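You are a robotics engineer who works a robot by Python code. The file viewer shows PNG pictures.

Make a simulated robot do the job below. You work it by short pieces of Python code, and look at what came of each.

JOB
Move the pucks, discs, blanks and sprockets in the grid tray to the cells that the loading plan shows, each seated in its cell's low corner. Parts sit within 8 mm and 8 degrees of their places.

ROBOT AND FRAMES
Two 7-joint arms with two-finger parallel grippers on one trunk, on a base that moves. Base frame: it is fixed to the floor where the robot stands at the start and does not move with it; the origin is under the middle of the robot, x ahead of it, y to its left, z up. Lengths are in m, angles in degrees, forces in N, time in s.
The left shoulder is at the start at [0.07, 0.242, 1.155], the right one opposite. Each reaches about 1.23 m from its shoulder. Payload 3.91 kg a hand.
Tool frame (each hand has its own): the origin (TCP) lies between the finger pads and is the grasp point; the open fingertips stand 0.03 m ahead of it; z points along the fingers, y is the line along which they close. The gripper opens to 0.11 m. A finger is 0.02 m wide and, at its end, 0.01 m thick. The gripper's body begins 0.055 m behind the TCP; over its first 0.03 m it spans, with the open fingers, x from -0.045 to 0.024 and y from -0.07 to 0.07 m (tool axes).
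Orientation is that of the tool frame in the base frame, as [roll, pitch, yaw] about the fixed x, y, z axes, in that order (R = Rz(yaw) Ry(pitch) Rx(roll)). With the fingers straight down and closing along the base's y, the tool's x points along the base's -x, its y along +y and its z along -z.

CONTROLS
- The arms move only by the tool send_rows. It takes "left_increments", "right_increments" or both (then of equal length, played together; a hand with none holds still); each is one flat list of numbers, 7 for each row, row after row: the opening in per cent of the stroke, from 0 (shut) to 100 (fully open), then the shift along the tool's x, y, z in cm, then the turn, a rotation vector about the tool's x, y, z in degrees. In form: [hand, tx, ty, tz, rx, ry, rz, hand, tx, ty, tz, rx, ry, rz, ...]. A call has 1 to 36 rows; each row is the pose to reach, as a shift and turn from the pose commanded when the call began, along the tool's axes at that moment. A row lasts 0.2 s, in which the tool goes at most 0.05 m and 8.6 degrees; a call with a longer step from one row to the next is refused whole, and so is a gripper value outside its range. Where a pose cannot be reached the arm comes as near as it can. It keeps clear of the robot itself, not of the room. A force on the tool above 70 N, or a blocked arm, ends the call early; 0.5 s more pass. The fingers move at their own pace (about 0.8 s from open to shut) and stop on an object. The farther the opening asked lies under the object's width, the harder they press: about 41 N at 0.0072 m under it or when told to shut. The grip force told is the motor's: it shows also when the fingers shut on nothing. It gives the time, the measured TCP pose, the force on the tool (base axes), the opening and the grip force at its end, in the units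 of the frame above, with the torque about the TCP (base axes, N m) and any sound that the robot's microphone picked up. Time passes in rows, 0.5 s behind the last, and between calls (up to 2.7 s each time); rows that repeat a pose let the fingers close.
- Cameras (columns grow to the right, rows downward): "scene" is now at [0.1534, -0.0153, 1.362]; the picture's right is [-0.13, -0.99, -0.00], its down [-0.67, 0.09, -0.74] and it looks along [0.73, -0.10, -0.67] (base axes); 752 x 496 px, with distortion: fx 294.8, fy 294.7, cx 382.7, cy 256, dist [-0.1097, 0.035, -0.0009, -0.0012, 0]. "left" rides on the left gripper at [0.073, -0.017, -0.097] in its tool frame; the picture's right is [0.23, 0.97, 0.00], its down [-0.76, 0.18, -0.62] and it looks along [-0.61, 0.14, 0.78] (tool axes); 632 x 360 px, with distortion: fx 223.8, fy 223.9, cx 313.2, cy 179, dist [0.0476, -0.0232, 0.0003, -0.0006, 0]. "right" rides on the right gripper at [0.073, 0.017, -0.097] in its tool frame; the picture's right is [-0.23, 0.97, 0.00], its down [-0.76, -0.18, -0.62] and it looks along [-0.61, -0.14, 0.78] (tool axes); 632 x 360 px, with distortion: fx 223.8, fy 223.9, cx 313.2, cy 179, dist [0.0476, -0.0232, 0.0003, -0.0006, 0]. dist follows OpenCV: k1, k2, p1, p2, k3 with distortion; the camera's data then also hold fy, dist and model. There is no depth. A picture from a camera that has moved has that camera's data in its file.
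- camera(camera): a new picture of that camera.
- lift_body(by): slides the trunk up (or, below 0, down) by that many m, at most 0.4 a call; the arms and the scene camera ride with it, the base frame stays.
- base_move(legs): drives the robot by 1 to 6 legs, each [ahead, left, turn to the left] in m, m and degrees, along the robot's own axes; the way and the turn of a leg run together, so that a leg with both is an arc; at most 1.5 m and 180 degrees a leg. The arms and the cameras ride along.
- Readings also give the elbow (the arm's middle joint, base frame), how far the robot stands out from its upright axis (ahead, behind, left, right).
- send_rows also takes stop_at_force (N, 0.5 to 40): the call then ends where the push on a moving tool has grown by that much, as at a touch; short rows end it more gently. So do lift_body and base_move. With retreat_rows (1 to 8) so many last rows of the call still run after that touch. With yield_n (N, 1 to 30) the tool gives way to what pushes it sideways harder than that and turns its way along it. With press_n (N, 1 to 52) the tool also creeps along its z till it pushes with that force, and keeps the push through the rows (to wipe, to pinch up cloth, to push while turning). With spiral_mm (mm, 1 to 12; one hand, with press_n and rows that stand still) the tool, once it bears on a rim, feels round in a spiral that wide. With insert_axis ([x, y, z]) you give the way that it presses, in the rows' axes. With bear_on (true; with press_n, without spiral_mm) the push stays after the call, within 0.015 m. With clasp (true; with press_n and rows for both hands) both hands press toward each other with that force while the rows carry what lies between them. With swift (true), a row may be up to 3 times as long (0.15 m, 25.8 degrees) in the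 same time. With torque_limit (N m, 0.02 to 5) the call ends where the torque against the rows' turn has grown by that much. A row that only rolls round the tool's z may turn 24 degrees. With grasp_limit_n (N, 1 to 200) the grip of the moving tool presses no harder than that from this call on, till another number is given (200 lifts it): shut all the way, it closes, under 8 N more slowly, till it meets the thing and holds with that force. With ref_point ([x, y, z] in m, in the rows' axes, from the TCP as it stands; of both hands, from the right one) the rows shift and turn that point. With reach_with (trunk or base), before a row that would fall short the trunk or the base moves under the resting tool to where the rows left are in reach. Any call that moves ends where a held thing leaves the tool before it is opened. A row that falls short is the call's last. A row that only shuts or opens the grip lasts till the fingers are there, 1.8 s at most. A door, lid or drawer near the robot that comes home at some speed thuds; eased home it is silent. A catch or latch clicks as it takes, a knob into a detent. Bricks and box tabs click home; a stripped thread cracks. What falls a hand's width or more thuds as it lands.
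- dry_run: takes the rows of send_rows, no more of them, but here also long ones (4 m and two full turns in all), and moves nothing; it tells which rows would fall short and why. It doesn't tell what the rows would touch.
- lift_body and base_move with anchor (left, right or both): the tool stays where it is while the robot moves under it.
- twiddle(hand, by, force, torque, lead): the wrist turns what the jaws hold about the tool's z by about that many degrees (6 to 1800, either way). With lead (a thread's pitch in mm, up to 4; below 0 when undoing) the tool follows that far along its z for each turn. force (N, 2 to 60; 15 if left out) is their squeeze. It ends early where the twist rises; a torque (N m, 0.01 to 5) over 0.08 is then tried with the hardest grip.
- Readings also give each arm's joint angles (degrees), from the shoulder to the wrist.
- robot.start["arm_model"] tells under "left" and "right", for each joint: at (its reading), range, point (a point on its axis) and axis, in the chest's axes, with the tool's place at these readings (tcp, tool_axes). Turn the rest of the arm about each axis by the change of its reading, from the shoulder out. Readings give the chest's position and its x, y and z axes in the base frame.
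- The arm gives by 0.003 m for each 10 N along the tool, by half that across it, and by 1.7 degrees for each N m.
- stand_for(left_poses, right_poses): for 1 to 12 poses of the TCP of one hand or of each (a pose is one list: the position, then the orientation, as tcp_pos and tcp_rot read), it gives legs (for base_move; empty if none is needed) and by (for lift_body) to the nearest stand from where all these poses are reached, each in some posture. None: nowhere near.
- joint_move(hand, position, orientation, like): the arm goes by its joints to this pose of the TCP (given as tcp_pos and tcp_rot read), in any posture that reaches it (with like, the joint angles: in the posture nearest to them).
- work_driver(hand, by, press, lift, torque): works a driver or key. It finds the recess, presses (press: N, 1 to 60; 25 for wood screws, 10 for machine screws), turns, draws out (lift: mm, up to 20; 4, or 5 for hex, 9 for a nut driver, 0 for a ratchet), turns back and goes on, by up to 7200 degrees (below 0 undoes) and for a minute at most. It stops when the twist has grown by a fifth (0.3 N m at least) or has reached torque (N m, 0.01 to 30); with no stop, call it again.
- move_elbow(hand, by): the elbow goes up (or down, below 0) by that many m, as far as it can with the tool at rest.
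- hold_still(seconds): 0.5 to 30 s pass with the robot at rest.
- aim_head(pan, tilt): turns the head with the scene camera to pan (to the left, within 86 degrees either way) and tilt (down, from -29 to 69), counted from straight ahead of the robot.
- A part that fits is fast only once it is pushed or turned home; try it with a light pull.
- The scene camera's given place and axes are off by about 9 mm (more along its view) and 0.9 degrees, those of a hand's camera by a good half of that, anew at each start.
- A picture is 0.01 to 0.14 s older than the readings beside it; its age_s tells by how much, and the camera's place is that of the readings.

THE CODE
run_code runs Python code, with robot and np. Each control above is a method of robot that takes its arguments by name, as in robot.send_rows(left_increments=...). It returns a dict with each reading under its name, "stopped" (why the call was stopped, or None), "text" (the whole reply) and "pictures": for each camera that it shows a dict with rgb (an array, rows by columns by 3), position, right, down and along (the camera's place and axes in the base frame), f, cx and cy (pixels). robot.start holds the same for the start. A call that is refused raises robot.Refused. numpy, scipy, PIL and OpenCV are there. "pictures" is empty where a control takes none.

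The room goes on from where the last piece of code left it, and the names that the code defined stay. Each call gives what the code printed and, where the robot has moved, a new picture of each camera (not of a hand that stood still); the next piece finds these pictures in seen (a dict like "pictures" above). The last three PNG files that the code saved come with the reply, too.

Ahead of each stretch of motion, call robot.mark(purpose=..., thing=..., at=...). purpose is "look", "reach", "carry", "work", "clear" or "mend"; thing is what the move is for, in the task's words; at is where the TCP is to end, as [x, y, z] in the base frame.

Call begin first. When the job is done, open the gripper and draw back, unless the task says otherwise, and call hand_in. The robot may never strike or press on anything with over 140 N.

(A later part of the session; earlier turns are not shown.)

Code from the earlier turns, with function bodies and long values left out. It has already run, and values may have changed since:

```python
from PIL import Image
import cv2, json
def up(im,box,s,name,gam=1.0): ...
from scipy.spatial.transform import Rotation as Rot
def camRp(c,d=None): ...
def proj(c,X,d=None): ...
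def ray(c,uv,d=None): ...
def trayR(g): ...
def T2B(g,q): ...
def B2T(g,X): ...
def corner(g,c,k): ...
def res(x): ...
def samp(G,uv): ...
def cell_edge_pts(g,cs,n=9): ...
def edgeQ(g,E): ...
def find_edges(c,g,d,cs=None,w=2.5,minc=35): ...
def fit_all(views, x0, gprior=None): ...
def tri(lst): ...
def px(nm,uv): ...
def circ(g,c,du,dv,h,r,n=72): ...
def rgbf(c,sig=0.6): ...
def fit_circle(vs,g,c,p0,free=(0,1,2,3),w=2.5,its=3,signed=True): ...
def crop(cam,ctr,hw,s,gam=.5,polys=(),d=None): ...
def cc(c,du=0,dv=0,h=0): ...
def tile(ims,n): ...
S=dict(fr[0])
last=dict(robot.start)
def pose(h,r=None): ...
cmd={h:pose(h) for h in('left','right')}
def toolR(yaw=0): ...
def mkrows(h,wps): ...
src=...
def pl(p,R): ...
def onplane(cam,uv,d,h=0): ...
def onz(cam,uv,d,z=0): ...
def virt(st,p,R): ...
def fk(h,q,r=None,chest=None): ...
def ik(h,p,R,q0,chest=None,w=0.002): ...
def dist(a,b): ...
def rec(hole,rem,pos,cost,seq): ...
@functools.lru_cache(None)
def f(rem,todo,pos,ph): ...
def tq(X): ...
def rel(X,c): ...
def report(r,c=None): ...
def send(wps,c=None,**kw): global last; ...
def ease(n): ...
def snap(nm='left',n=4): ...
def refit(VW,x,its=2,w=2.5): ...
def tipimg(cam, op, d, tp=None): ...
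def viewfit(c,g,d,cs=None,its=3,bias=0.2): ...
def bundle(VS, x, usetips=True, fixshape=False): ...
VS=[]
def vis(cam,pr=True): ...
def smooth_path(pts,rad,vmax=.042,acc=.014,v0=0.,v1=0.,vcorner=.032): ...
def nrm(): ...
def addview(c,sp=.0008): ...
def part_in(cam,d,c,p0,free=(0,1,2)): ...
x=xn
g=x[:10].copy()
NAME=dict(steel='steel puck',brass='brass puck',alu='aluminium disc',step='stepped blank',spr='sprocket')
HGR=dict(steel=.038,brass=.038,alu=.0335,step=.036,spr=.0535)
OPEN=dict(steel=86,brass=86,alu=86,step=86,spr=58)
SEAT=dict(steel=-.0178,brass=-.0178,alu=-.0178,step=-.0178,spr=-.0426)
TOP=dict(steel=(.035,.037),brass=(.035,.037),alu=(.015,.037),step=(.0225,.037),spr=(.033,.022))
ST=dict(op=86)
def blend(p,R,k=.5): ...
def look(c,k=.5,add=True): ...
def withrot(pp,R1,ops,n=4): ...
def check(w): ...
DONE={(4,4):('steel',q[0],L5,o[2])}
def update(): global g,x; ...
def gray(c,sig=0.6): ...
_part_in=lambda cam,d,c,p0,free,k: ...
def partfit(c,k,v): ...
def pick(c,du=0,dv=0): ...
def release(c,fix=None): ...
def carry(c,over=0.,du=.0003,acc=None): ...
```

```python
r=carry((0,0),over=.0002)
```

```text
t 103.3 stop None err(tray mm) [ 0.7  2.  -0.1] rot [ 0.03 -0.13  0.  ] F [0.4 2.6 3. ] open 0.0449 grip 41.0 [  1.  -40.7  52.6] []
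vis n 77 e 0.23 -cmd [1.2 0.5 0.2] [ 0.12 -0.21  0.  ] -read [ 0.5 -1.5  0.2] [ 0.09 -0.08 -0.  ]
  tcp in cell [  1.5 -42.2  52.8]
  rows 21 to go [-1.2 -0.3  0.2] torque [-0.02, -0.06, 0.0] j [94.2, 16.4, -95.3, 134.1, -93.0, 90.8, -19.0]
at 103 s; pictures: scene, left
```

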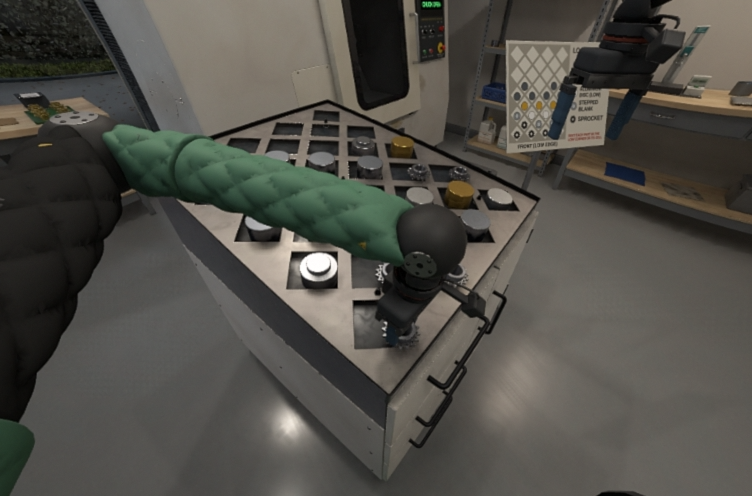

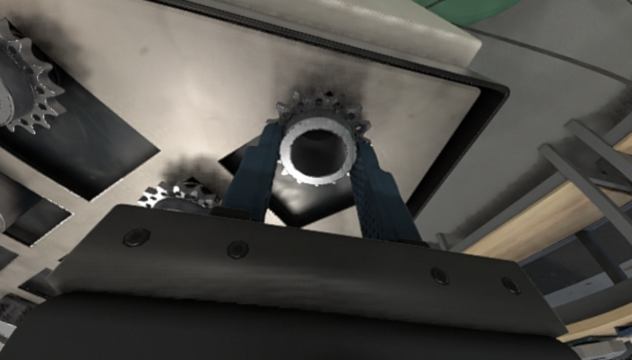

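```python
release((0,0),fix=(-.0008,-.0002,0))
r=pick((2,6))
```

```text
t 104.2 stop None err(tray mm) [0.7 0.2 0.1] rot [-0.07 -0.03  0.  ] F [0.6 0.  2.5] open 0.0637 grip 0.1 [  0.2 -42.7  52.7] []
vis n 75 e 0.17 -cmd [ 1.   0.6 -0.5] [-0.01 -0.21 -0.09] -read [ 0.3  0.4 -0.6] [ 0.06 -0.18 -0.09]
  tcp in cell [  0.5 -42.3  52.1]
  placed (0, 0) spr [ -0.7 -43.   33.   22. ] (66, np.float64(0.3526001248999233))
t 109.5 stop None err(tray mm) [-0.9  0.3 -0.5] rot [ 0.03  0.16 -0.1 ] F [ 0.2 -1.6  1.8] open 0.0745 grip 41.3 [-0.9  0.3 34.5] []
vis n 112 e 0.17 -cmd [-1.4 -1.2 -0.3] [0.17 0.22 0.04] -read [-0.5 -1.5  0.3] [0.14 0.06 0.14]
  tcp in cell [-1.4 -1.2 34.7]
  part [-1.5 -4.  35.  37. ] (66, np.float64(0.5520002461969444))
  dv 1.6
at 110 s; pictures: scene, left
```

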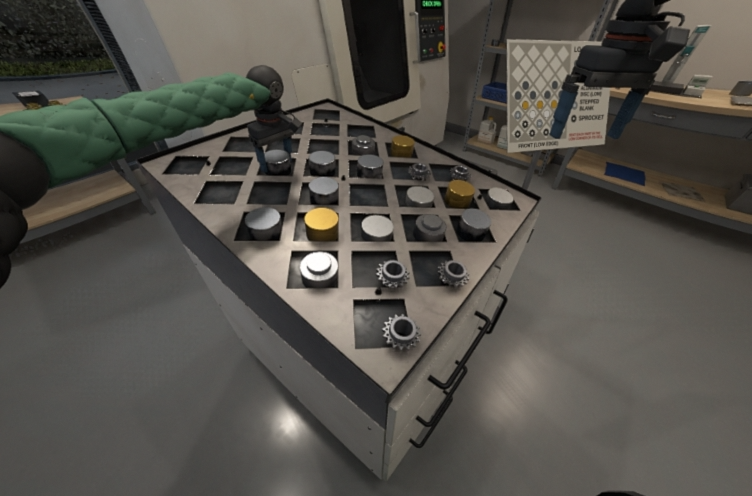

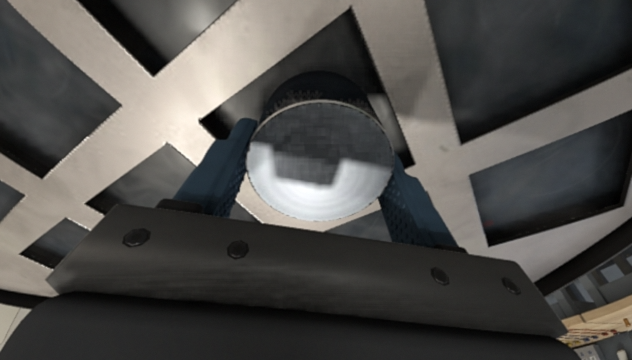

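```python
r=carry((1,5),du=.0006)
```

```text
t 113.9 stop None err(tray mm) [-0.4  2.3  0.8] rot [ 0.03 -0.02  0.1 ] F [  1.    0.7 -12.4] open 0.0745 grip 40.6 [  0.2 -13.3  34.6] []
vis n 97 e 0.16 -cmd [-0.6  0.2  1. ] [0.21 0.1  0.18] -read [-0.1 -2.1  0.2] [0.17 0.12 0.08]
  tcp in cell [  0.  -15.4  34.9]
  rows 21 to go [ 0.6 -0.2 -0.1] torque [0.11, 0.07, 0.0] j [95.8, 40.0, -94.2, 97.0, -93.2, 89.8, -79.5]
at 114 s; pictures: scene, left
```

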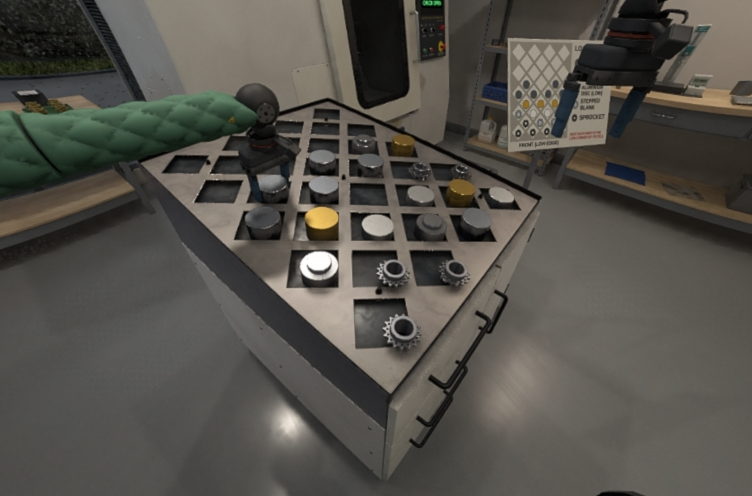

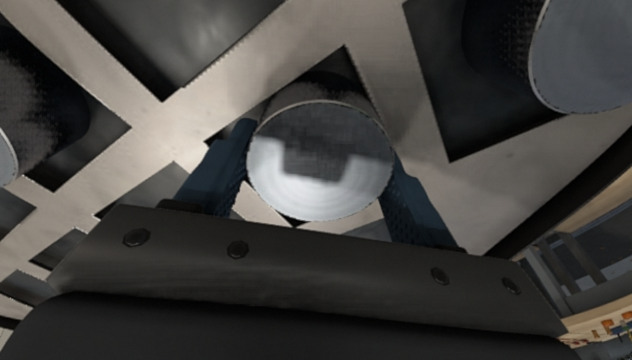

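```python
rest=[(6,4),(3,3),(4,0),(6,2),(6,0),(5,3),(5,1),(5,5),(3,5)]
up0=(86,cmd['left'][0]+nrm()*.1,toolR())
for st in [(0.04,-0.35,0,0),(0.06,-0.42,0,0),(0.09,-0.48,0,0)]:
    bad=[];js=[]
    for c in rest:
        w=[up0]+[(90,)+virt(st,cc(c,dv=dv,h=hh),toolR()) for dv,hh in((0,.125),(0,.03),(-.043,.05),(-.043,.125))]
        r_=robot.dry_run(left_increments=mkrows('left',w))
        if 'every' not in r_['text']: bad.append((c,r_['text'][28:120]))
        q,e=ik('left',*virt(st,cc(c,h=.035),toolR()),np.array(last['left_joint angles'])); js.append((c,int(q[1]),int(q[3]),int(q[6])))
    print(st,bad,js,'clear',-((st[0]-.333)*.725+(st[1]+.051)*.688))
Sn,_=snap('scene',3); dS=viewfit(Sn,g,x[10:16],bias=.18)[0]
print(onz(Sn,[(751,495),(751,400),(751,300),(751,265),(555,188),(600,495)],dS,0))
```

```text
(0.04, -0.35, 0, 0) [] [((6, 4), 17, 50, -103), ((3, 3), 49, 101, -84), ((4, 0), 32, 114, -54), ((6, 2), 20, 75, -81), ((6, 0), 15, 89, -62), ((5, 3), 30, 79, -87), ((5, 1), 27, 96, -67), ((5, 5), 25, 51, -110), ((3, 5), 46, 77, -105)] clear 0.418137
(0.06, -0.42, 0, 0) [] [((6, 4), 24, 57, -103), ((3, 3), 56, 103, -89), ((4, 0), 40, 120, -56), ((6, 2), 27, 82, -81), ((6, 0), 22, 97, -62), ((5, 3), 37, 84, -89), ((5, 1), 35, 102, -68), ((5, 5), 31, 55, -112), ((3, 5), 52, 78, -110)] clear 0.451797
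(0.09, -0.48, 0, 0) [] [((6, 4), 32, 64, -103), ((3, 3), 63, 106, -93), ((4, 0), 48, 125, -58), ((6, 2), 34, 89, -81), ((6, 0), 29, 104, -61), ((5, 3), 44, 89, -90), ((5, 1), 42, 108, -69), ((5, 5), 38, 61, -113), ((3, 5), 57, 80, -113)] clear 0.47132699999999994
[[ 0.1128 -1.4265  0.    ]
 [ 0.3882 -1.8218  0.    ]
 [ 0.8956 -2.5051  0.    ]
 [ 1.1694 -2.8671  0.    ]
 [ 2.3281 -1.9778  0.    ]
 [ 0.1646 -0.8671  0.    ]]
at 114 s; pictures: scene
```

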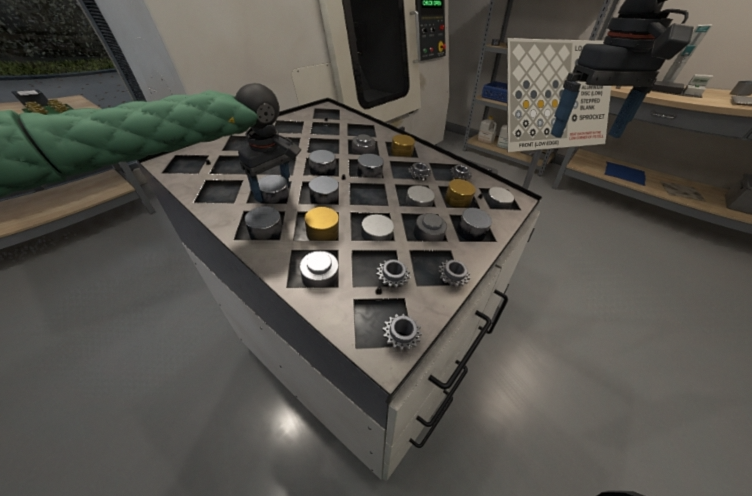

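```python
release((1,5))
p0=cmd['left'][0]; p1=p0+nrm()*.09
w=[(86,p0+(p1-p0)*t,toolR()) for t in ease(4)]
robot.mark(purpose='clear',thing='steel puck',at=list(map(float,p1)))
r=send(w,(1,5)); look((1,5),k=0)
update()
robot.mark(purpose='reach',thing='brass puck',at=list(map(float,cc((6,4),h=.034))))
r=robot.base_move(legs=[[0.02,-0.42,0]]); last=r; print(r['text'])
```

```text
t 115.5 stop None err(tray mm) [-0.6  2.7  0.3] rot [-0.17  0.09  0.2 ] F [ 0.8  0.3 -0.2] open 0.0949 grip 0.0 [ -0.  -12.9  34.2] []
vis n 97 e 0.19 -cmd [-0.7  0.6  0.6] [0.14 0.26 0.24] -read [-0.1 -2.1  0.2] [0.3  0.16 0.03]
  tcp in cell [ -0.1 -15.   34.4]
  placed (1, 5) steel [ -0.6 -17.   35.   37. ] (57, np.float64(0.5329220846928182))
t 116.8 stop None err(tray mm) [ 0.3  1.4 -1.3] rot [-0.37 -0.21  0.2 ] F [0.3 0.5 0.2] open 0.0949 grip 0.0 [  0.6 -13.9 122.8] []
vis n 213 e 0.14 -cmd [-0.8  0.1 -1.2] [-0.17 -0.11  0.25] -read [-1.1 -1.3  0.1] [0.2  0.09 0.04]
  tcp in cell [ -0.6 -15.2 122.9]
[ 0.4618 -0.0527  0.9035] [-46.6517   7.0308  -0.0764] [91.0659 91.0157 71.1887 71.1432] sd [0.387  0.4123 0.6231] [0.036  0.041  0.0525]
[[ -6.3346   2.1263   2.9364 -15.5316   7.9298 -11.2825]
 [ -1.5109   0.4006   5.7218   4.0814  -6.0274   2.8543]
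 [  1.1653  -1.9822   0.119    6.1126   2.6974  -1.9602]] [0.1932 0.256  0.2086]
tips [ 0.4 -0.9  0.6  1.2 -0.3 -0.1 -0.6  0.1 -0.  -0.3  0.1  0.6 -0.3  0.3  0.4 -0.3]
shift [ 0.5  0.4 -0.1]
time_s: 119.8
left_tcp_pos: [0.8507, -0.2386, 1.0802]
left_tcp_rot: [-179.6, 6.6, -136.3]
left_wrist_force: [-0.6, 1.1, -0.5]
left_ft_torque: [-0.01, -0.01, 0.0]
left_opening: 0.0949
left_grip_force: 0.0
left_joint angles: [100.0, 39.5, -90.8, 96.5, -88.8, 95.2, -79.7]
left_elbow: [0.5225, 0.1443, 1.2315]
right_tcp_pos: [0.6241, -0.8379, 1.215]
right_tcp_rot: [-180.0, -0.1, -179.7]
right_wrist_force: [1.0, 0.9, 0.1]
right_ft_torque: [-0.02, 0.01, 0.04]
right_opening: 0.1099
right_grip_force: 0.1
right_joint angles: [-12.7, 122.3, 25.1, 116.7, -57.9, 84.0, -144.2]
right_elbow: [0.1895, -1.1038, 1.4415]
trunk travel left (down, up): [-0.599, 0.341]
robot x, y, heading: [0.0195, -0.4157, 0.4]
stands out: [0.882, 0.27, 0.64, 0.792]
chest position: [0.0297, -0.4135, 1.1533]
chest axes: [[1.0, 0.002, -0.0083], [-0.002, 1.0, 0.0005], [0.0083, -0.0005, 1.0]]
head pan, tilt: [-7.7, 41.8]
at 120 s; pictures: scene, right, left
```

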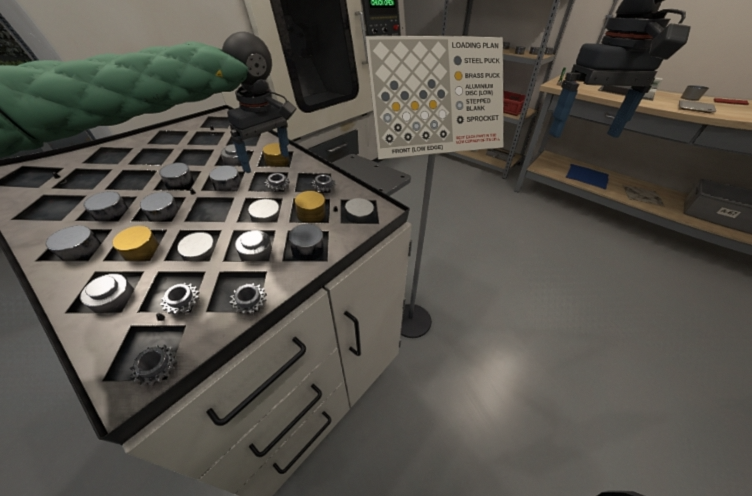

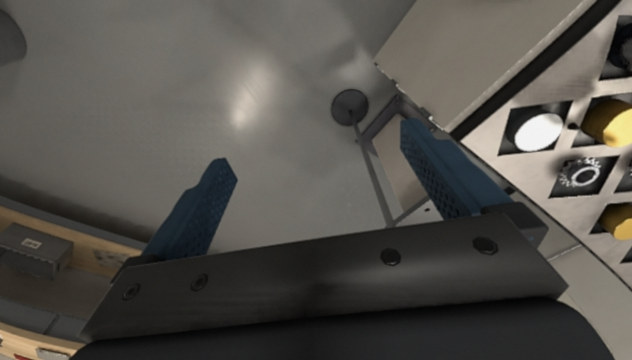

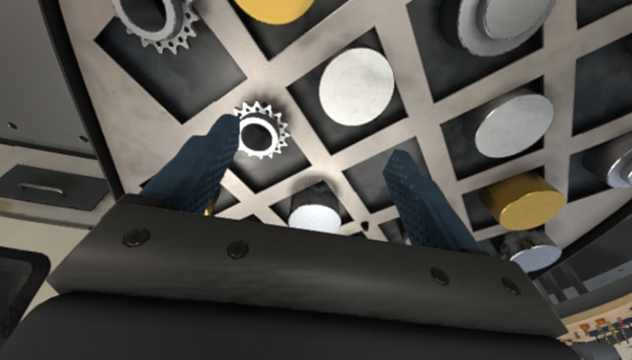

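```python
S2,_=snap('scene',6); La,_=snap('left',4); Ra,_=snap('right',4)
q=np.float32([[366,36],[503,36],[503,148],[378,159]])
M=cv2.getPerspectiveTransform(q,np.float32([[20,20],[1180,20],[1180,1080],[20,1080]]))
Image.fromarray(cv2.warpPerspective(S2['rgb'],M,(1200,1100),flags=cv2.INTER_CUBIC)).save('plan.png')
NV=[]
for cam,n in((S2,0),(La,1),(Ra,2)):
    d0=x[10+6*n:16+6*n]; d=d0
    for it in range(2): d,ed,e=viewfit(cam,g,d,bias=.2,its=4)
    Rc,pc=camRp(cam,d); R0,p0=camRp(cam,d0)
    print(n,len(ed[0]),round(e,2),np.round((pc-p0)*1000,1),np.round(np.degrees(Rot.from_matrix(Rc@R0.T).as_rotvec()),2))
    NV.append((cam,n,ed))
```

```text
0 922 0.09 [ 0.1 -0.3  0.7] [-0.02  0.07 -0.01]
1 297 0.16 [-0.6 -1.  -0.1] [ 0.01 -0.08 -0.14]
2 117 0.14 [-1.2  2.4  3. ] [-0.15  0.03 -0.09]
at 120 s; pictures: plan.png
```

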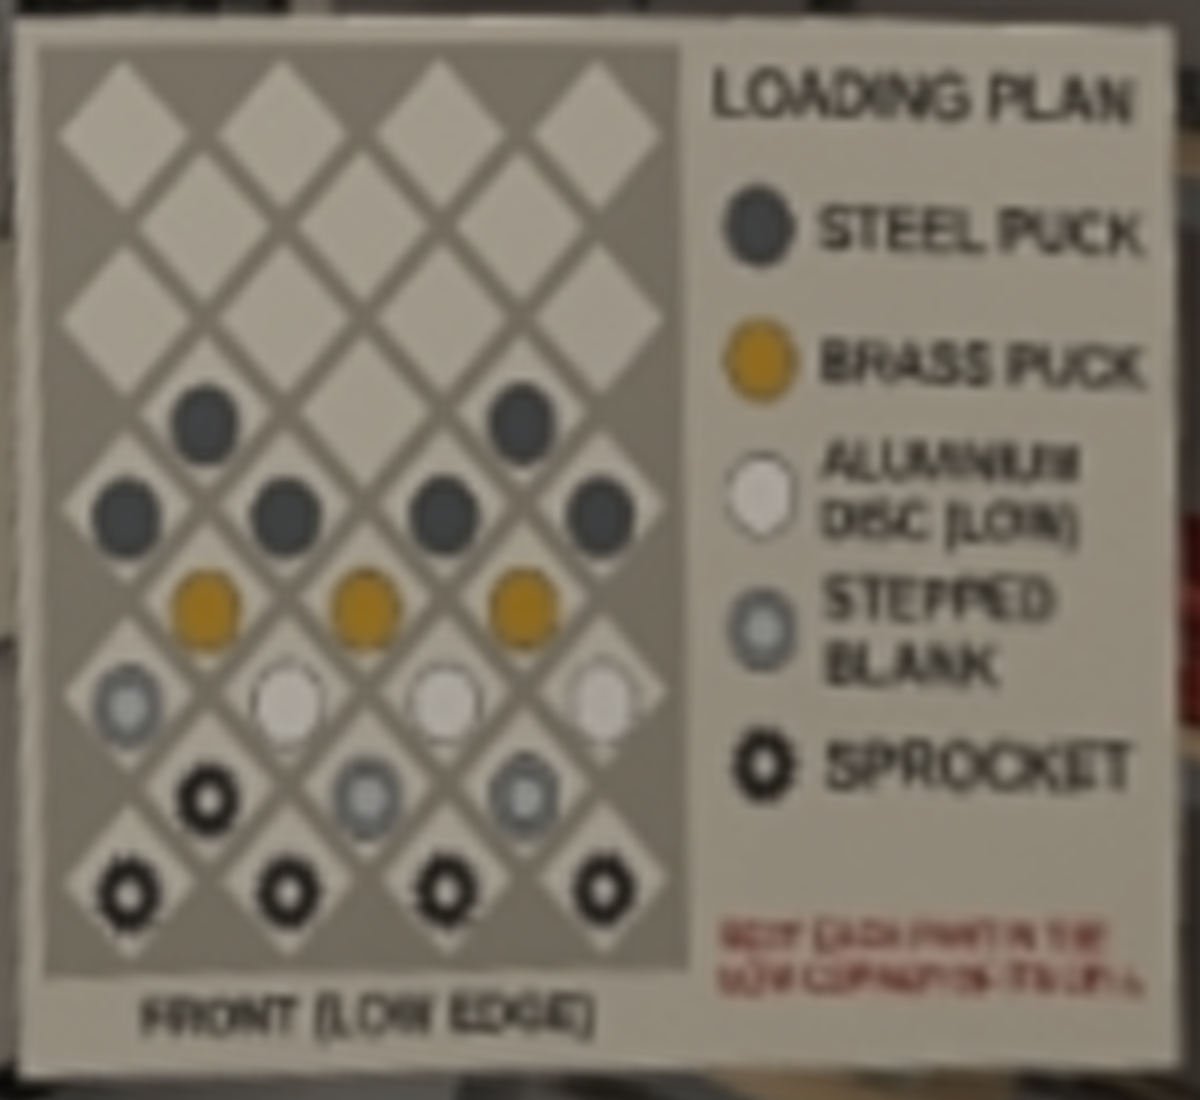

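```python
for cam,n,ed in NV: VS.append(dict(c=cam,n=n,ed=ed))
x=bundle(VS,x); g=x[:10].copy()
o=vis(La,False); ST.update(cam=La,o=o)
cmd['left']=(o[0]+trayR(g)@[.0004,0,.0006],Rot.from_rotvec(trayR(g)@np.radians([.1,.05,-.12])).as_matrix()@o[1]); print(tq(o[0]),tq(pose('left')[0]))
dS=viewfit(S2,g,x[10:16],bias=.2)[0]; dS0=viewfit(S,g,x[10:16],bias=.2)[0]
for c in [(6,4),(4,0),(6,0),(5,1),(5,5),(3,5)]:
    k=src[c]; q=fit_circle([(dict(S2,ch=k),dS),(dict(S,ch=k),dS0)],g,c,(0,0)+TOP[k],free=(0,1)); print(c,k,np.round(q[0]*1000,1),q[1:])
c=(6,4); k='brass'; p0=cmd['left'][0]; p1=cc(c,0,0,HGR[k])
pp=smooth_path([p0,cc(c,0,0,.098),p1],.028,vmax=.046,acc=.016)
w=withrot(pp,toolR(),86)+[(86,p1,toolR()),(0,p1,toolR())]
print([tuple(np.round(rel(p,c))) for p in pp])
check(w); robot.mark(purpose='reach',thing='brass puck',at=list(map(float,p1)))
r=send(w,c); t=look(c)
q=partfit(c,k,0); print('  part',np.round(q[0]*1000,1),q[1:],r['left_joint angles'])
ST.update(kind=k,dv=t[1]-q[0][1]-.0006,h=t[2],op=86,pickcam=ST['cam'])
```

```text
[ 0.4618 -0.0527  0.9035] [-46.6493   7.0342  -0.0688] [91.0699 91.0197 71.1823 71.1386] sd [0.3845 0.4095 0.6224] [0.0341 0.0402 0.0488]
[[ -6.1509   1.7498   2.8041 -16.2111   7.9943 -11.3194]
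 [ -1.524    0.3832   5.7172   3.9843  -5.953    2.9279]
 [  1.8493  -1.843   -0.1453   6.8318   2.9167  -1.4254]] [0.1835 0.2418 0.2127]
tips [ 0.4 -0.9  0.6  1.2 -0.3 -0.1 -0.6  0.1 -0.  -0.3  0.1  0.6 -0.3  0.3  0.4 -0.3]
[0.4027 0.1745 0.1561] [0.4023 0.1757 0.1559]
(6, 4) brass [ 0.9 -3.2 35.  37. ] (120, np.float64(0.21169224598610514))
(4, 0) steel [ 0.1 -1.5 35.  37. ] (96, np.float64(0.24885491325287087))
(6, 0) alu [-0.6  0.1 15.  37. ] (144, np.float64(0.1416865728589218))
(5, 1) brass [-0.1 -0.7 35.  37. ] (144, np.float64(0.18658459771140667))
(5, 5) step [ 0.8  1.  22.5 37. ] (88, np.float64(0.7080702067975407))
(3, 5) steel [-0.1 -4.  35.  37. ] (122, np.float64(0.26347369665974124))
[(np.float64(-139.0), np.float64(-183.0), np.float64(155.0)), (np.float64(-125.0), np.float64(-165.0), np.float64(149.0)), (np.float64(-102.0), np.float64(-135.0), np.float64(140.0)), (np.float64(-75.0), np.float64(-100.0), np.float64(129.0)), (np.float64(-49.0), np.float64(-64.0), np.float64(118.0)), (np.float64(-23.0), np.float64(-31.0), np.float64(108.0)), (np.float64(-5.0), np.float64(-7.0), np.float64(95.0)), (np.float64(-0.0), np.float64(-0.0), np.float64(65.0)), (np.float64(-0.0), np.float64(-0.0), np.float64(42.0)), (np.float64(-0.0), np.float64(-0.0), np.float64(34.0))]
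t 123.2 stop None err(tray mm) [ 0.7  0.2 -2.3] rot [-0.33 -0.1   0.25] F [-3.1 -2.7  0.1] open 0.0745 grip 40.8 [ 0.7  0.2 31.7] []
vis n 83 e 0.19 -cmd [ 0.3 -0.8 -1.1] [-0.4  -0.01  0.24] -read [-0.4 -1.   1.3] [-0.07  0.09 -0.01]
  tcp in cell [ 0.3 -0.8 32.9]
  part [ 0.1 -2.6 35.  37. ] (71, np.float64(0.5067999984050384)) [92.4, 20.1, -92.2, 47.9, -93.8, 87.6, -108.7]
at 123 s; pictures: scene, left
```

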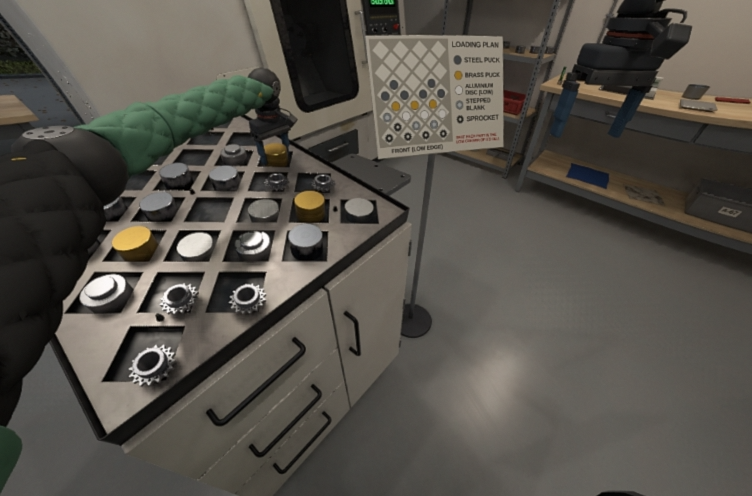

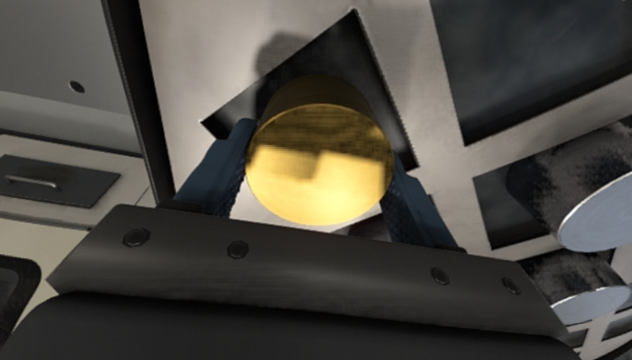

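```python
ST['dv']=.0009
r=carry((3,3),du=.0004)
Image.fromarray(tile([crop(c_,(318,150),100,3,.7) for c_ in(ST['pickcam'],ST['cam'])],2)).save('z.png')
```

```text
t 129.6 stop None err(tray mm) [0.8 2.4 1. ] rot [-0.13 -0.04 -0.05] F [-2.7 -2.9 -9.5] open 0.0745 grip 41.4 [  1.2 -13.9  33.1] []
vis n 127 e 0.17 -cmd [0.1 1.1 0.7] [-0.01  0.    0.01] -read [-0.7 -1.3 -0.3] [0.13 0.04 0.06]
  tcp in cell [  0.5 -15.2  32.7]
  rows 30 to go [-0.1 -1.1  0.2] torque [-0.2, 0.0, -0.02] j [94.0, 53.9, -94.2, 100.9, -95.2, 88.2, -89.7]
at 130 s; pictures: scene, left, z.png
```

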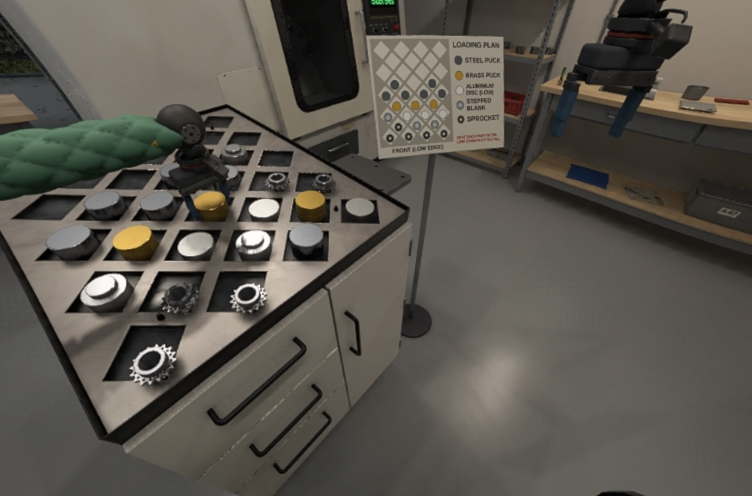

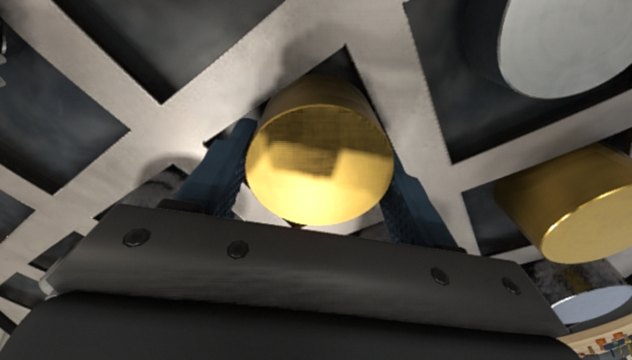

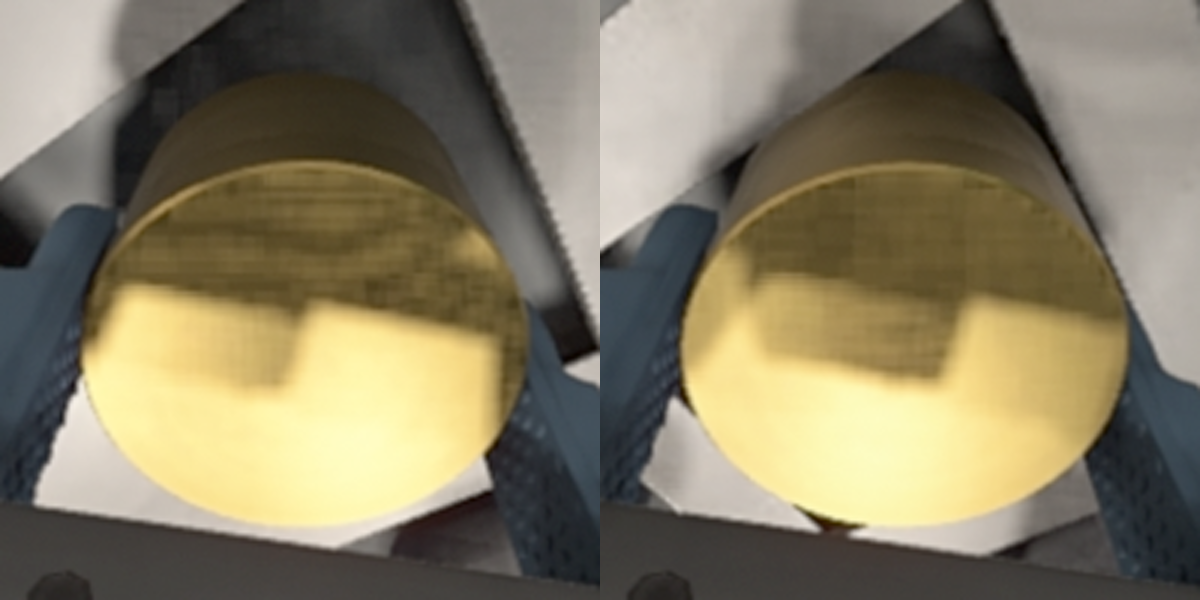

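```python
def release(c,fix=None):
    k=ST['kind']; p,R=cmd['left']; w=[]
    if fix is not None:
        p=p+trayR(g)@np.array(fix); w=[(0,p,R)]*2
    w+=[(OPEN[k],p,R)]
    robot.mark(purpose='clear',thing=NAME[k],at=list(map(float,p)))
    r=send(w,c); look(c)
    q=partfit(c,k,SEAT[k]); print('  placed',c,k,np.round(q[0]*1000,1),q[1:])
    DONE[c]=(k,q[0],ST['cam'],ST['o'][2])
release((3,3),fix=(0,-.0015,0))
r=pick((4,0),dv=-.0005)
```

```text
t 130.8 stop None err(tray mm) [ 1.4  0.8 -0.3] rot [-0.13  0.06 -0.05] F [ 0.1 -2.3  2.6] open 0.0948 grip 0.1 [  1.8 -17.   31.7] []
vis n 113 e 0.19 -cmd [0.3 0.3 0.4] [-0.04  0.08  0.01] -read [-1.1 -0.5  0.7] [0.09 0.02 0.06]
  tcp in cell [  0.7 -17.5  32.4]
  placed (3, 3) brass [ -0.  -17.1  35.   37. ] (68, np.float64(0.22991143656143628))
t 134.6 stop None err(tray mm) [ 0.2  1.5 -2. ] rot [-0.03  0.25 -0.15] F [-1.2 -0.4  1.2] open 0.0746 grip 40.6 [ 0.2  1.  33. ] []
vis n 98 e 0.18 -cmd [ 0.7 -0.4 -1.3] [0.03 0.19 0.04] -read [ 0.4 -1.9  0.7] [ 0.06 -0.06  0.19]
  tcp in cell [ 0.7 -0.9 33.7]
  part [ 0.5 -1.7 35.  37. ] (60, np.float64(0.28877709565075904))
  dv -0.5
at 135 s; pictures: scene, left
```

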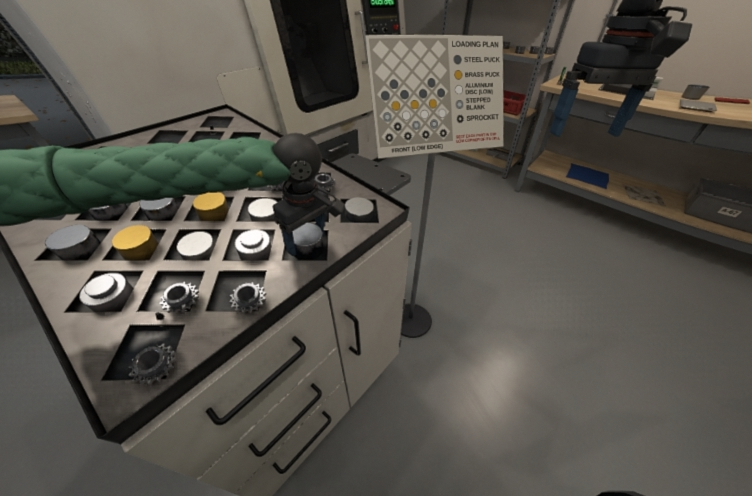

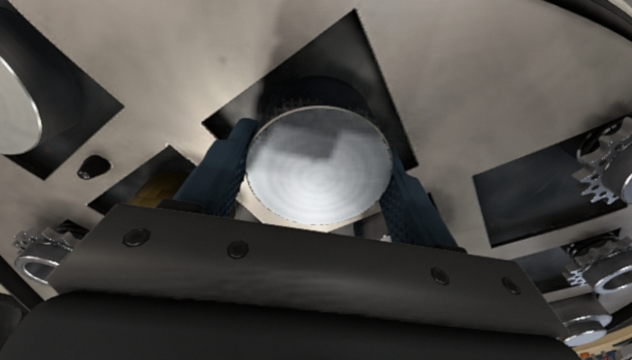

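```python
r=carry((6,4),du=.0003)
```

```text
t 140.4 stop None err(tray mm) [ 0.2  1.1 -0.6] rot [-0.03  0.07  0.05] F [ -1.   -1.5 -15.4] open 0.0746 grip 41.4 [  0.5 -16.5  32.2] []
vis n 76 e 0.17 -cmd [1.  0.5 1.3] [-0.01  0.07  0.04] -read [ 0.7 -0.6  1.9] [ 0.03 -0.   -0.01]
  tcp in cell [  1.3 -17.1  34.1]
  rows 28 to go [-1.  -0.5 -0.4] torque [-0.08, 0.05, -0.02] j [93.2, 21.2, -93.3, 51.9, -93.3, 87.6, -106.0]
at 140 s; pictures: scene, left
```

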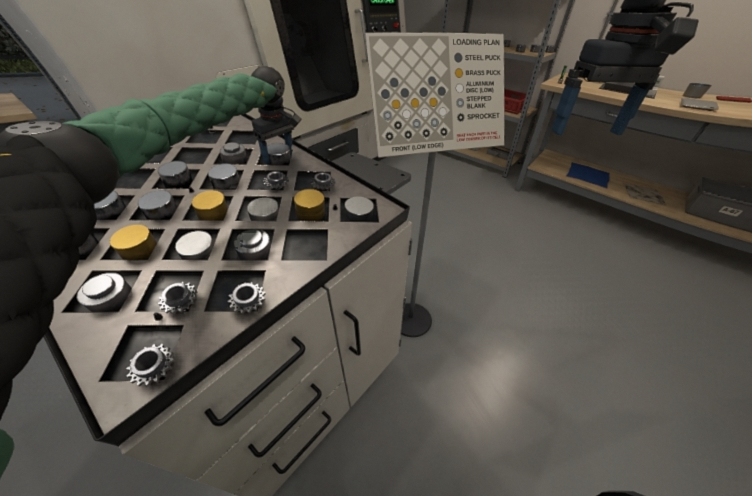

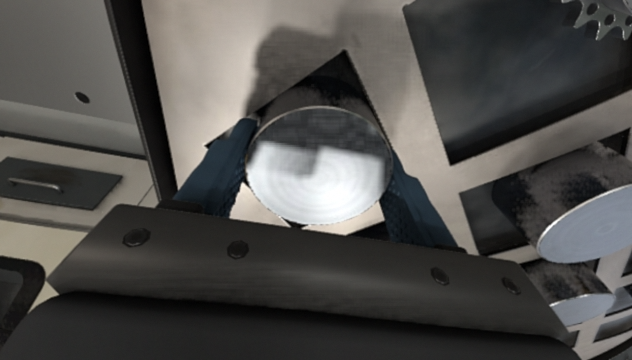

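```python
release((6,4),fix=(-.0007,-.0008,-.0004))
r=pick((6,2))
```

```text
t 142.1 stop None err(tray mm) [1.  0.7 0.6] rot [0.07 0.07 0.05] F [-0.3 -0.8  0.2] open 0.0945 grip 0.2 [  0.6 -17.8  33. ] []
vis n 68 e 0.17 -cmd [ 1.4 -0.4  0.2] [0.04 0.19 0.06] -read [ 0.3 -1.  -0.4] [-0.02  0.12  0.01]
  tcp in cell [  1.  -18.8  32.6]
  placed (6, 4) steel [  0.1 -18.6  35.   37. ] (63, np.float64(0.7323578622875693))
t 145.3 stop None err(tray mm) [ 0.2  1.6 -2.2] rot [-0.03  0.07  0.05] F [-0.8 -0.5  2.6] open 0.0455 grip 40.6 [  0.2 -41.   51.3] []
vis n 102 e 0.16 -cmd [-0.  -0.2 -0.1] [ 0.27 -0.    0.03] -read [-0.2 -1.8  2.1] [ 0.3  -0.08 -0.02]
  tcp in cell [ -0.  -42.8  53.4]
  part [ -0.3 -42.8  33.   22. ] (68, np.float64(0.5829496197061986))
  dv -0.2
at 145 s; pictures: scene, left
```

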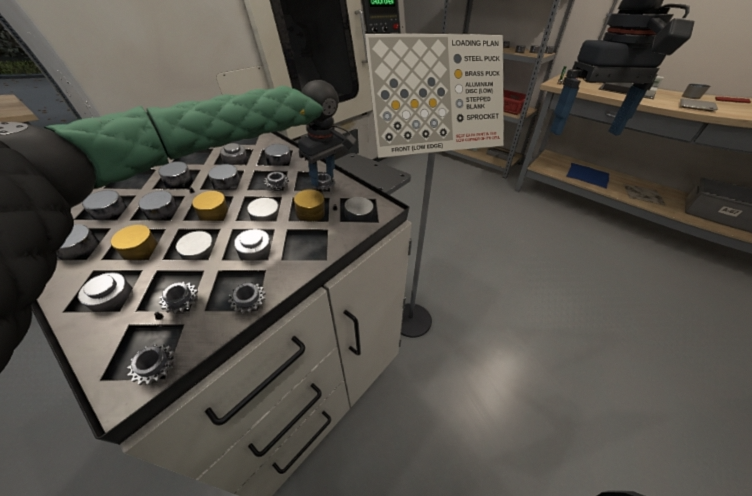

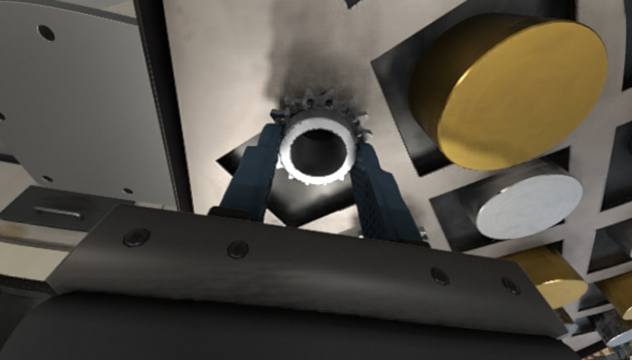

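```python
r=carry((4,0),over=.0005,du=.0002)
```

```text
t 149.0 stop None err(tray mm) [-1.   1.3  0.1] rot [ 0.27 -0.53  0.05] F [ 1.2  3.4 -2. ] open 0.0455 grip 41.2 [ -0.8 -42.   53.2] []
vis n 77 e 0.14 -cmd [-0.6  0.   0.4] [ 0.4  -0.36  0.13] -read [ 0.3 -1.3  0.3] [0.13 0.16 0.08]
  tcp in cell [ -0.4 -43.3  53.5]
  rows 18 to go [ 0.6  0.5 -0. ] torque [0.08, -0.14, -0.01] j [93.5, 36.9, -94.3, 119.3, -95.3, 90.4, -54.3]
at 149 s; pictures: scene, left
```

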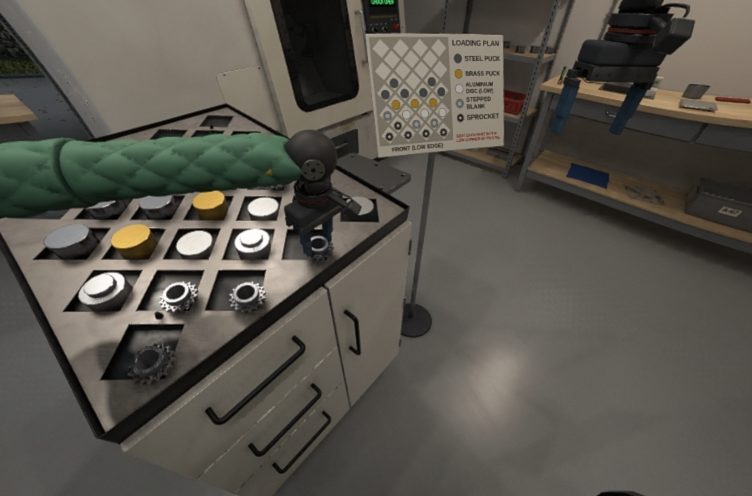

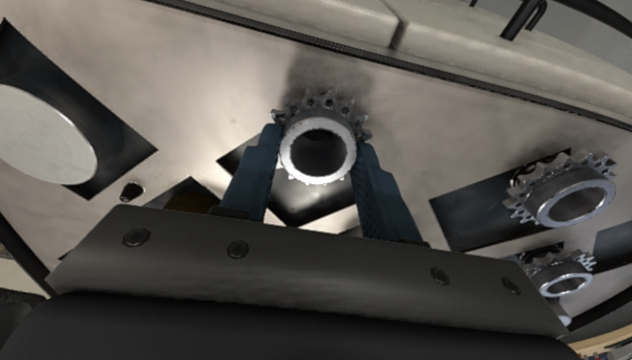

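```python
HGR['alu']=.034
release((4,0))
r=pick((6,0))
```

```text
t 150.0 stop None err(tray mm) [-1.  -0.7 -0.4] rot [-0.03  0.07  0.05] F [ 0.   0.7 -0.4] open 0.0636 grip 0.1 [ -0.8 -44.   52.6] []
vis n 69 e 0.14 -cmd [-0.7 -1.  -0.1] [0.08 0.08 0.06] -read [ 0.3 -0.3  0.3] [0.11 0.01 0.01]
  tcp in cell [ -0.5 -44.3  52.9]
  placed (4, 0) spr [ -0.2 -43.5  33.   22. ] (68, np.float64(0.586552568434012))
t 153.7 stop None err(tray mm) [ 0.1 -0.2 -0.1] rot [-0.13 -0.33  0.05] F [-0.8 -0.7  0.1] open 0.0743 grip 41.3 [ 0.1 -0.2 33.9] []
vis n 71 e 0.13 -cmd [ 0.7 -0.2  1.1] [-0.06 -0.36  0.01] -read [ 0.6 -0.1  1.2] [ 0.08 -0.03 -0.04]
  tcp in cell [ 0.7 -0.2 35.1]
  part [ 0.7 -0.1 15.  37. ] (72, np.float64(0.18310504357428276))
  dv -1.3
at 154 s; pictures: scene, left
```

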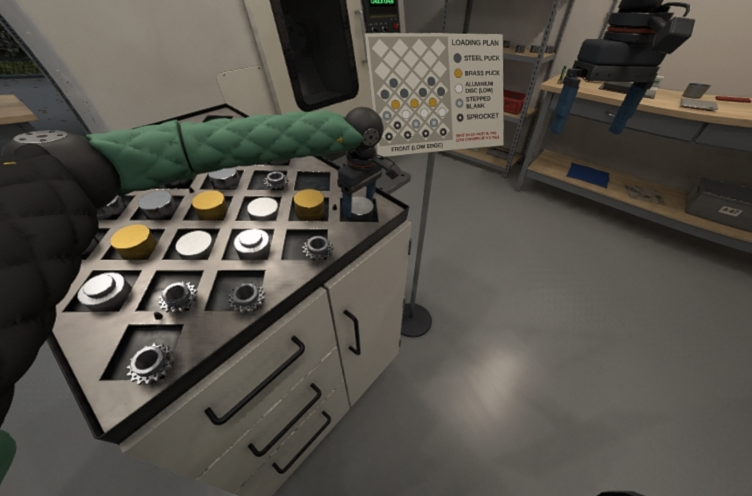

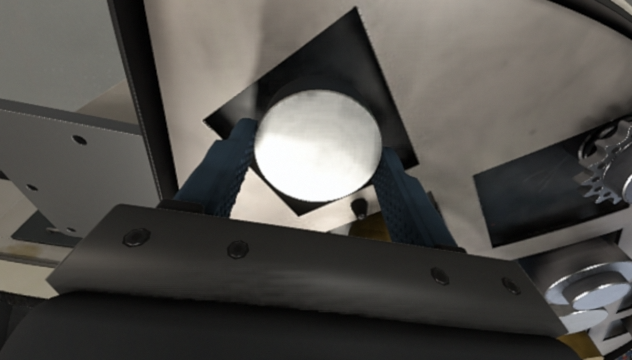

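```python
ST['dv']=-.0008
r=carry((6,2),du=.0003)
```

```text
t 157.2 stop None err(tray mm) [-0.1  1.5 -1.3] rot [-0.23 -0.33  0.05] F [ 1.7  0.6 -3.6] open 0.0743 grip 40.4 [  0.2 -16.5  33.4] []
vis n 65 e 0.20 -cmd [-0.1  0.6  0.6] [-0.09 -0.33  0.03] -read [-0.1 -0.9  1.9] [ 0.15 -0.   -0.02]
  tcp in cell [  0.2 -17.4  35.3]
  rows 16 to go [ 0.1 -0.6 -0.2] torque [0.0, -0.02, -0.02] j [92.7, 24.9, -93.4, 78.2, -94.4, 88.2, -83.4]
at 157 s; pictures: scene, left
```

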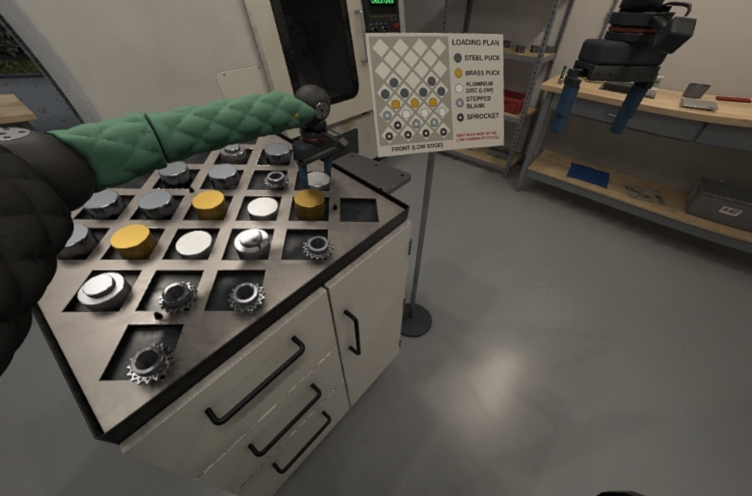

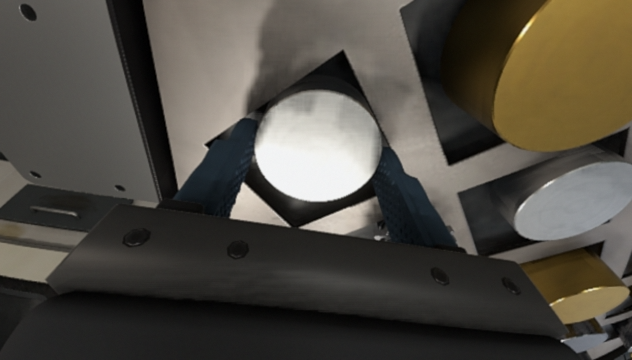

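```python
release((6,2))
r=pick((5,3))
```

```text
t 157.9 stop None err(tray mm) [ 0.2  1.8 -1.8] rot [-0.13 -0.23  0.05] F [-0.4 -0.1 -0.7] open 0.0944 grip 0.2 [  0.5 -16.2  32.9] []
vis n 60 e 0.23 -cmd [-0.1  0.9 -0. ] [-0.07 -0.27  0.05] -read [-0.3 -1.   1.8] [ 0.07 -0.05 -0.  ]
  tcp in cell [  0.2 -17.1  34.7]
  placed (6, 2) alu [ -0.  -17.2  15.   37. ] (72, np.float64(0.1417085159491569))
t 160.8 stop None err(tray mm) [-0.4 -0.6 -0.4] rot [-0.13 -0.14 -0.05] F [-0.8 -1.   1.7] open 0.0452 grip 40.7 [ -0.4 -43.2  53.1] []
vis n 110 e 0.17 -cmd [ 0.8 -0.9  1.2] [ 0.04 -0.08 -0.08] -read [ 1.2 -0.3  1.6] [ 0.17  0.05 -0.03]
  tcp in cell [  0.8 -43.5  54.7]
  part [  0.7 -43.4  33.   22. ] (67, np.float64(0.4944021535228736))
  dv -0.9
at 161 s; pictures: scene, left
```

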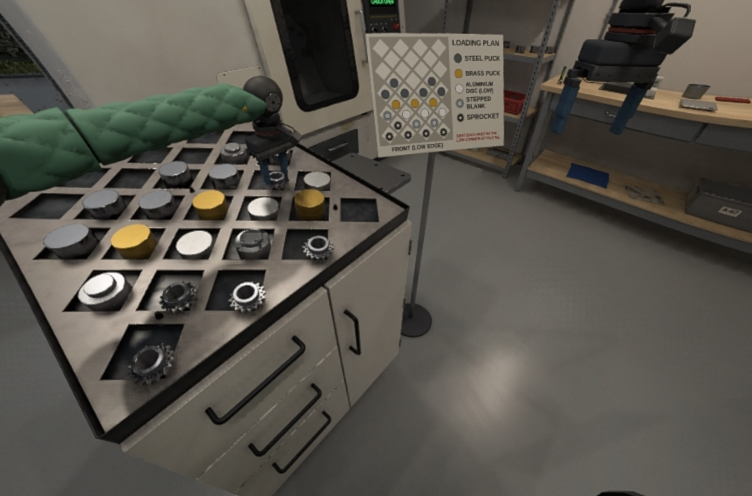

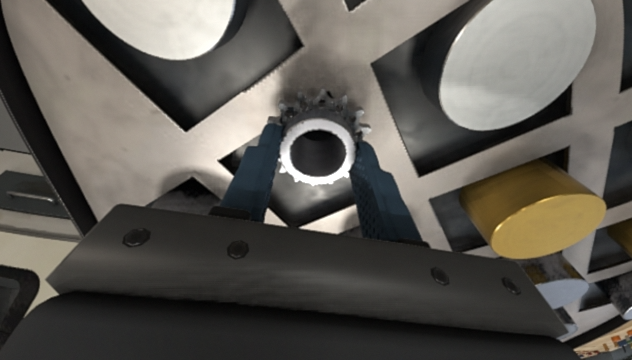

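```python
r=carry((6,0),du=.0002)
```

```text
t 162.9 stop stopped in row 9 (left hand): the held thing left the tool; the commanded pose is now the measured one err(tray mm) [-52.3 165.3  70.9] rot [-0.13 -0.25 -0.15] F [-0.   0.1 -0.4] open 0.0001 grip 28.9 [-52.1 121.8 125.2] []
time_s: 162.9
left_tcp_pos: [0.8777, -0.3396, 1.0433]
left_tcp_rot: [-179.7, 6.9, -136.8]
left_wrist_force: [0.1, 0.1, -0.4]
left_ft_torque: [-0.04, 0.03, -0.01]
left_opening: 0.0001
left_grip_force: 28.9
left_joint angles: [97.9, 29.4, -91.3, 90.2, -90.3, 93.8, -76.4]
left_elbow: [0.5724, 0.0608, 1.2132]
right_tcp_pos: [0.6251, -0.8387, 1.2158]
right_tcp_rot: [-180.0, -0.1, -179.8]
right_wrist_force: [-0.9, 0.5, 0.6]
right_ft_torque: [0.0, 0.01, -0.02]
right_opening: 0.1099
right_grip_force: 0.0
right_joint angles: [-12.4, 122.6, 25.4, 116.4, -57.4, 84.4, -144.3]
right_elbow: [0.1865, -1.1029, 1.4388]
left joints allow a turn about the tool's z of: [90.0, -250.0]
trunk travel left (down, up): [-0.593, 0.347]
robot x, y, heading: [0.0195, -0.4153, 0.4]
stands out: [0.909, 0.27, 0.557, 0.791]
chest position: [0.0303, -0.414, 1.1469]
chest axes: [[1.0, 0.0016, -0.0089], [-0.0016, 1.0, 0.0009], [0.0089, -0.0009, 1.0]]
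head pan, tilt: [-7.7, 41.8]
stopped in row 9 (left hand): the held thing left the tool; the commanded pose is now the measured one
vis n 221 e 0.16 -cmd [-51.3 164.1  72.6] [-0.04 -0.09 -0.12] -read [ 1.  -1.3  1.7] [0.1  0.16 0.02]
  tcp in cell [-51.1 120.6 126.9]
at 163 s; pictures: scene, left
```

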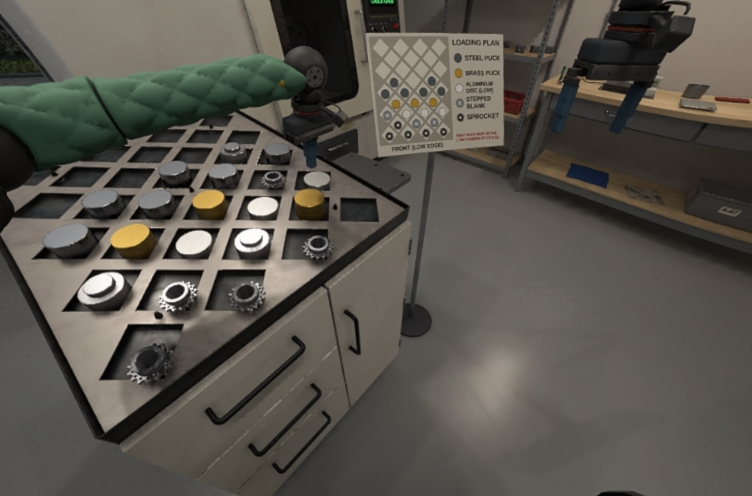

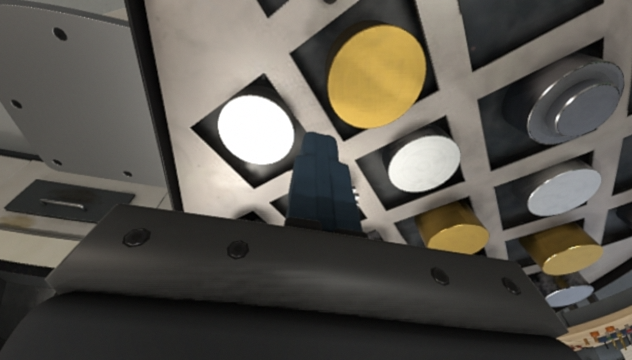

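```python
cmd['left']=(ST['o'][0],ST['o'][1])
Sn,_=snap('scene',8); dS=viewfit(Sn,g,x[10:16],bias=.2)[0]; dS2=viewfit(S2,g,x[10:16],bias=.2)[0]
Rn,_=snap('right',6); dR=viewfit(Rn,g,x[22:28],bias=.2)[0]
c=(5,3)
for cam,d in((S2,dS2),(Sn,dS)):
    for v0 in(-.0426,-.036,-.03):
        q=fit_circle([(cam,d)],g,c,(0,v0,.033,.0225),free=(0,1),w=2.5); print(np.round(q[0]*1000,1),q[1:])
ims=[crop(cam,proj(cam,cc(c,dv=-.04,h=.02),d)[0],25,16,.7,[(circ(g,c,0,-.0426,.033,.0225),(255,0,0))],d) for cam,d in((S2,dS2),(Sn,dS))]
ims+=[crop(cam,proj(cam,cc(c,dv=-.04,h=.02),d)[0],40,10,.7,[(circ(g,c,0,-.0426,.033,.0225),(255,0,0))],d) for cam,d in((Rn,dR),(ST['cam'],ST['o'][2]))]
Image.fromarray(tile(ims,2)).save('z.png')
```

```text
[  0.2 -43.   33.   22.5] (71, np.float64(0.18644189703140343))
[  0.2 -43.   33.   22.5] (71, np.float64(0.18651283408601393))
[  0.2 -43.   33.   22.5] (71, np.float64(0.19089834915872247))
[ -5.5 -38.5  33.   22.5] (71, np.float64(0.16381063452378702))
[ -5.5 -38.5  33.   22.5] (71, np.float64(0.1652739840199447))
[ -5.5 -38.5  33.   22.5] (71, np.float64(0.16523825883240145))
at 163 s; pictures: z.png
```

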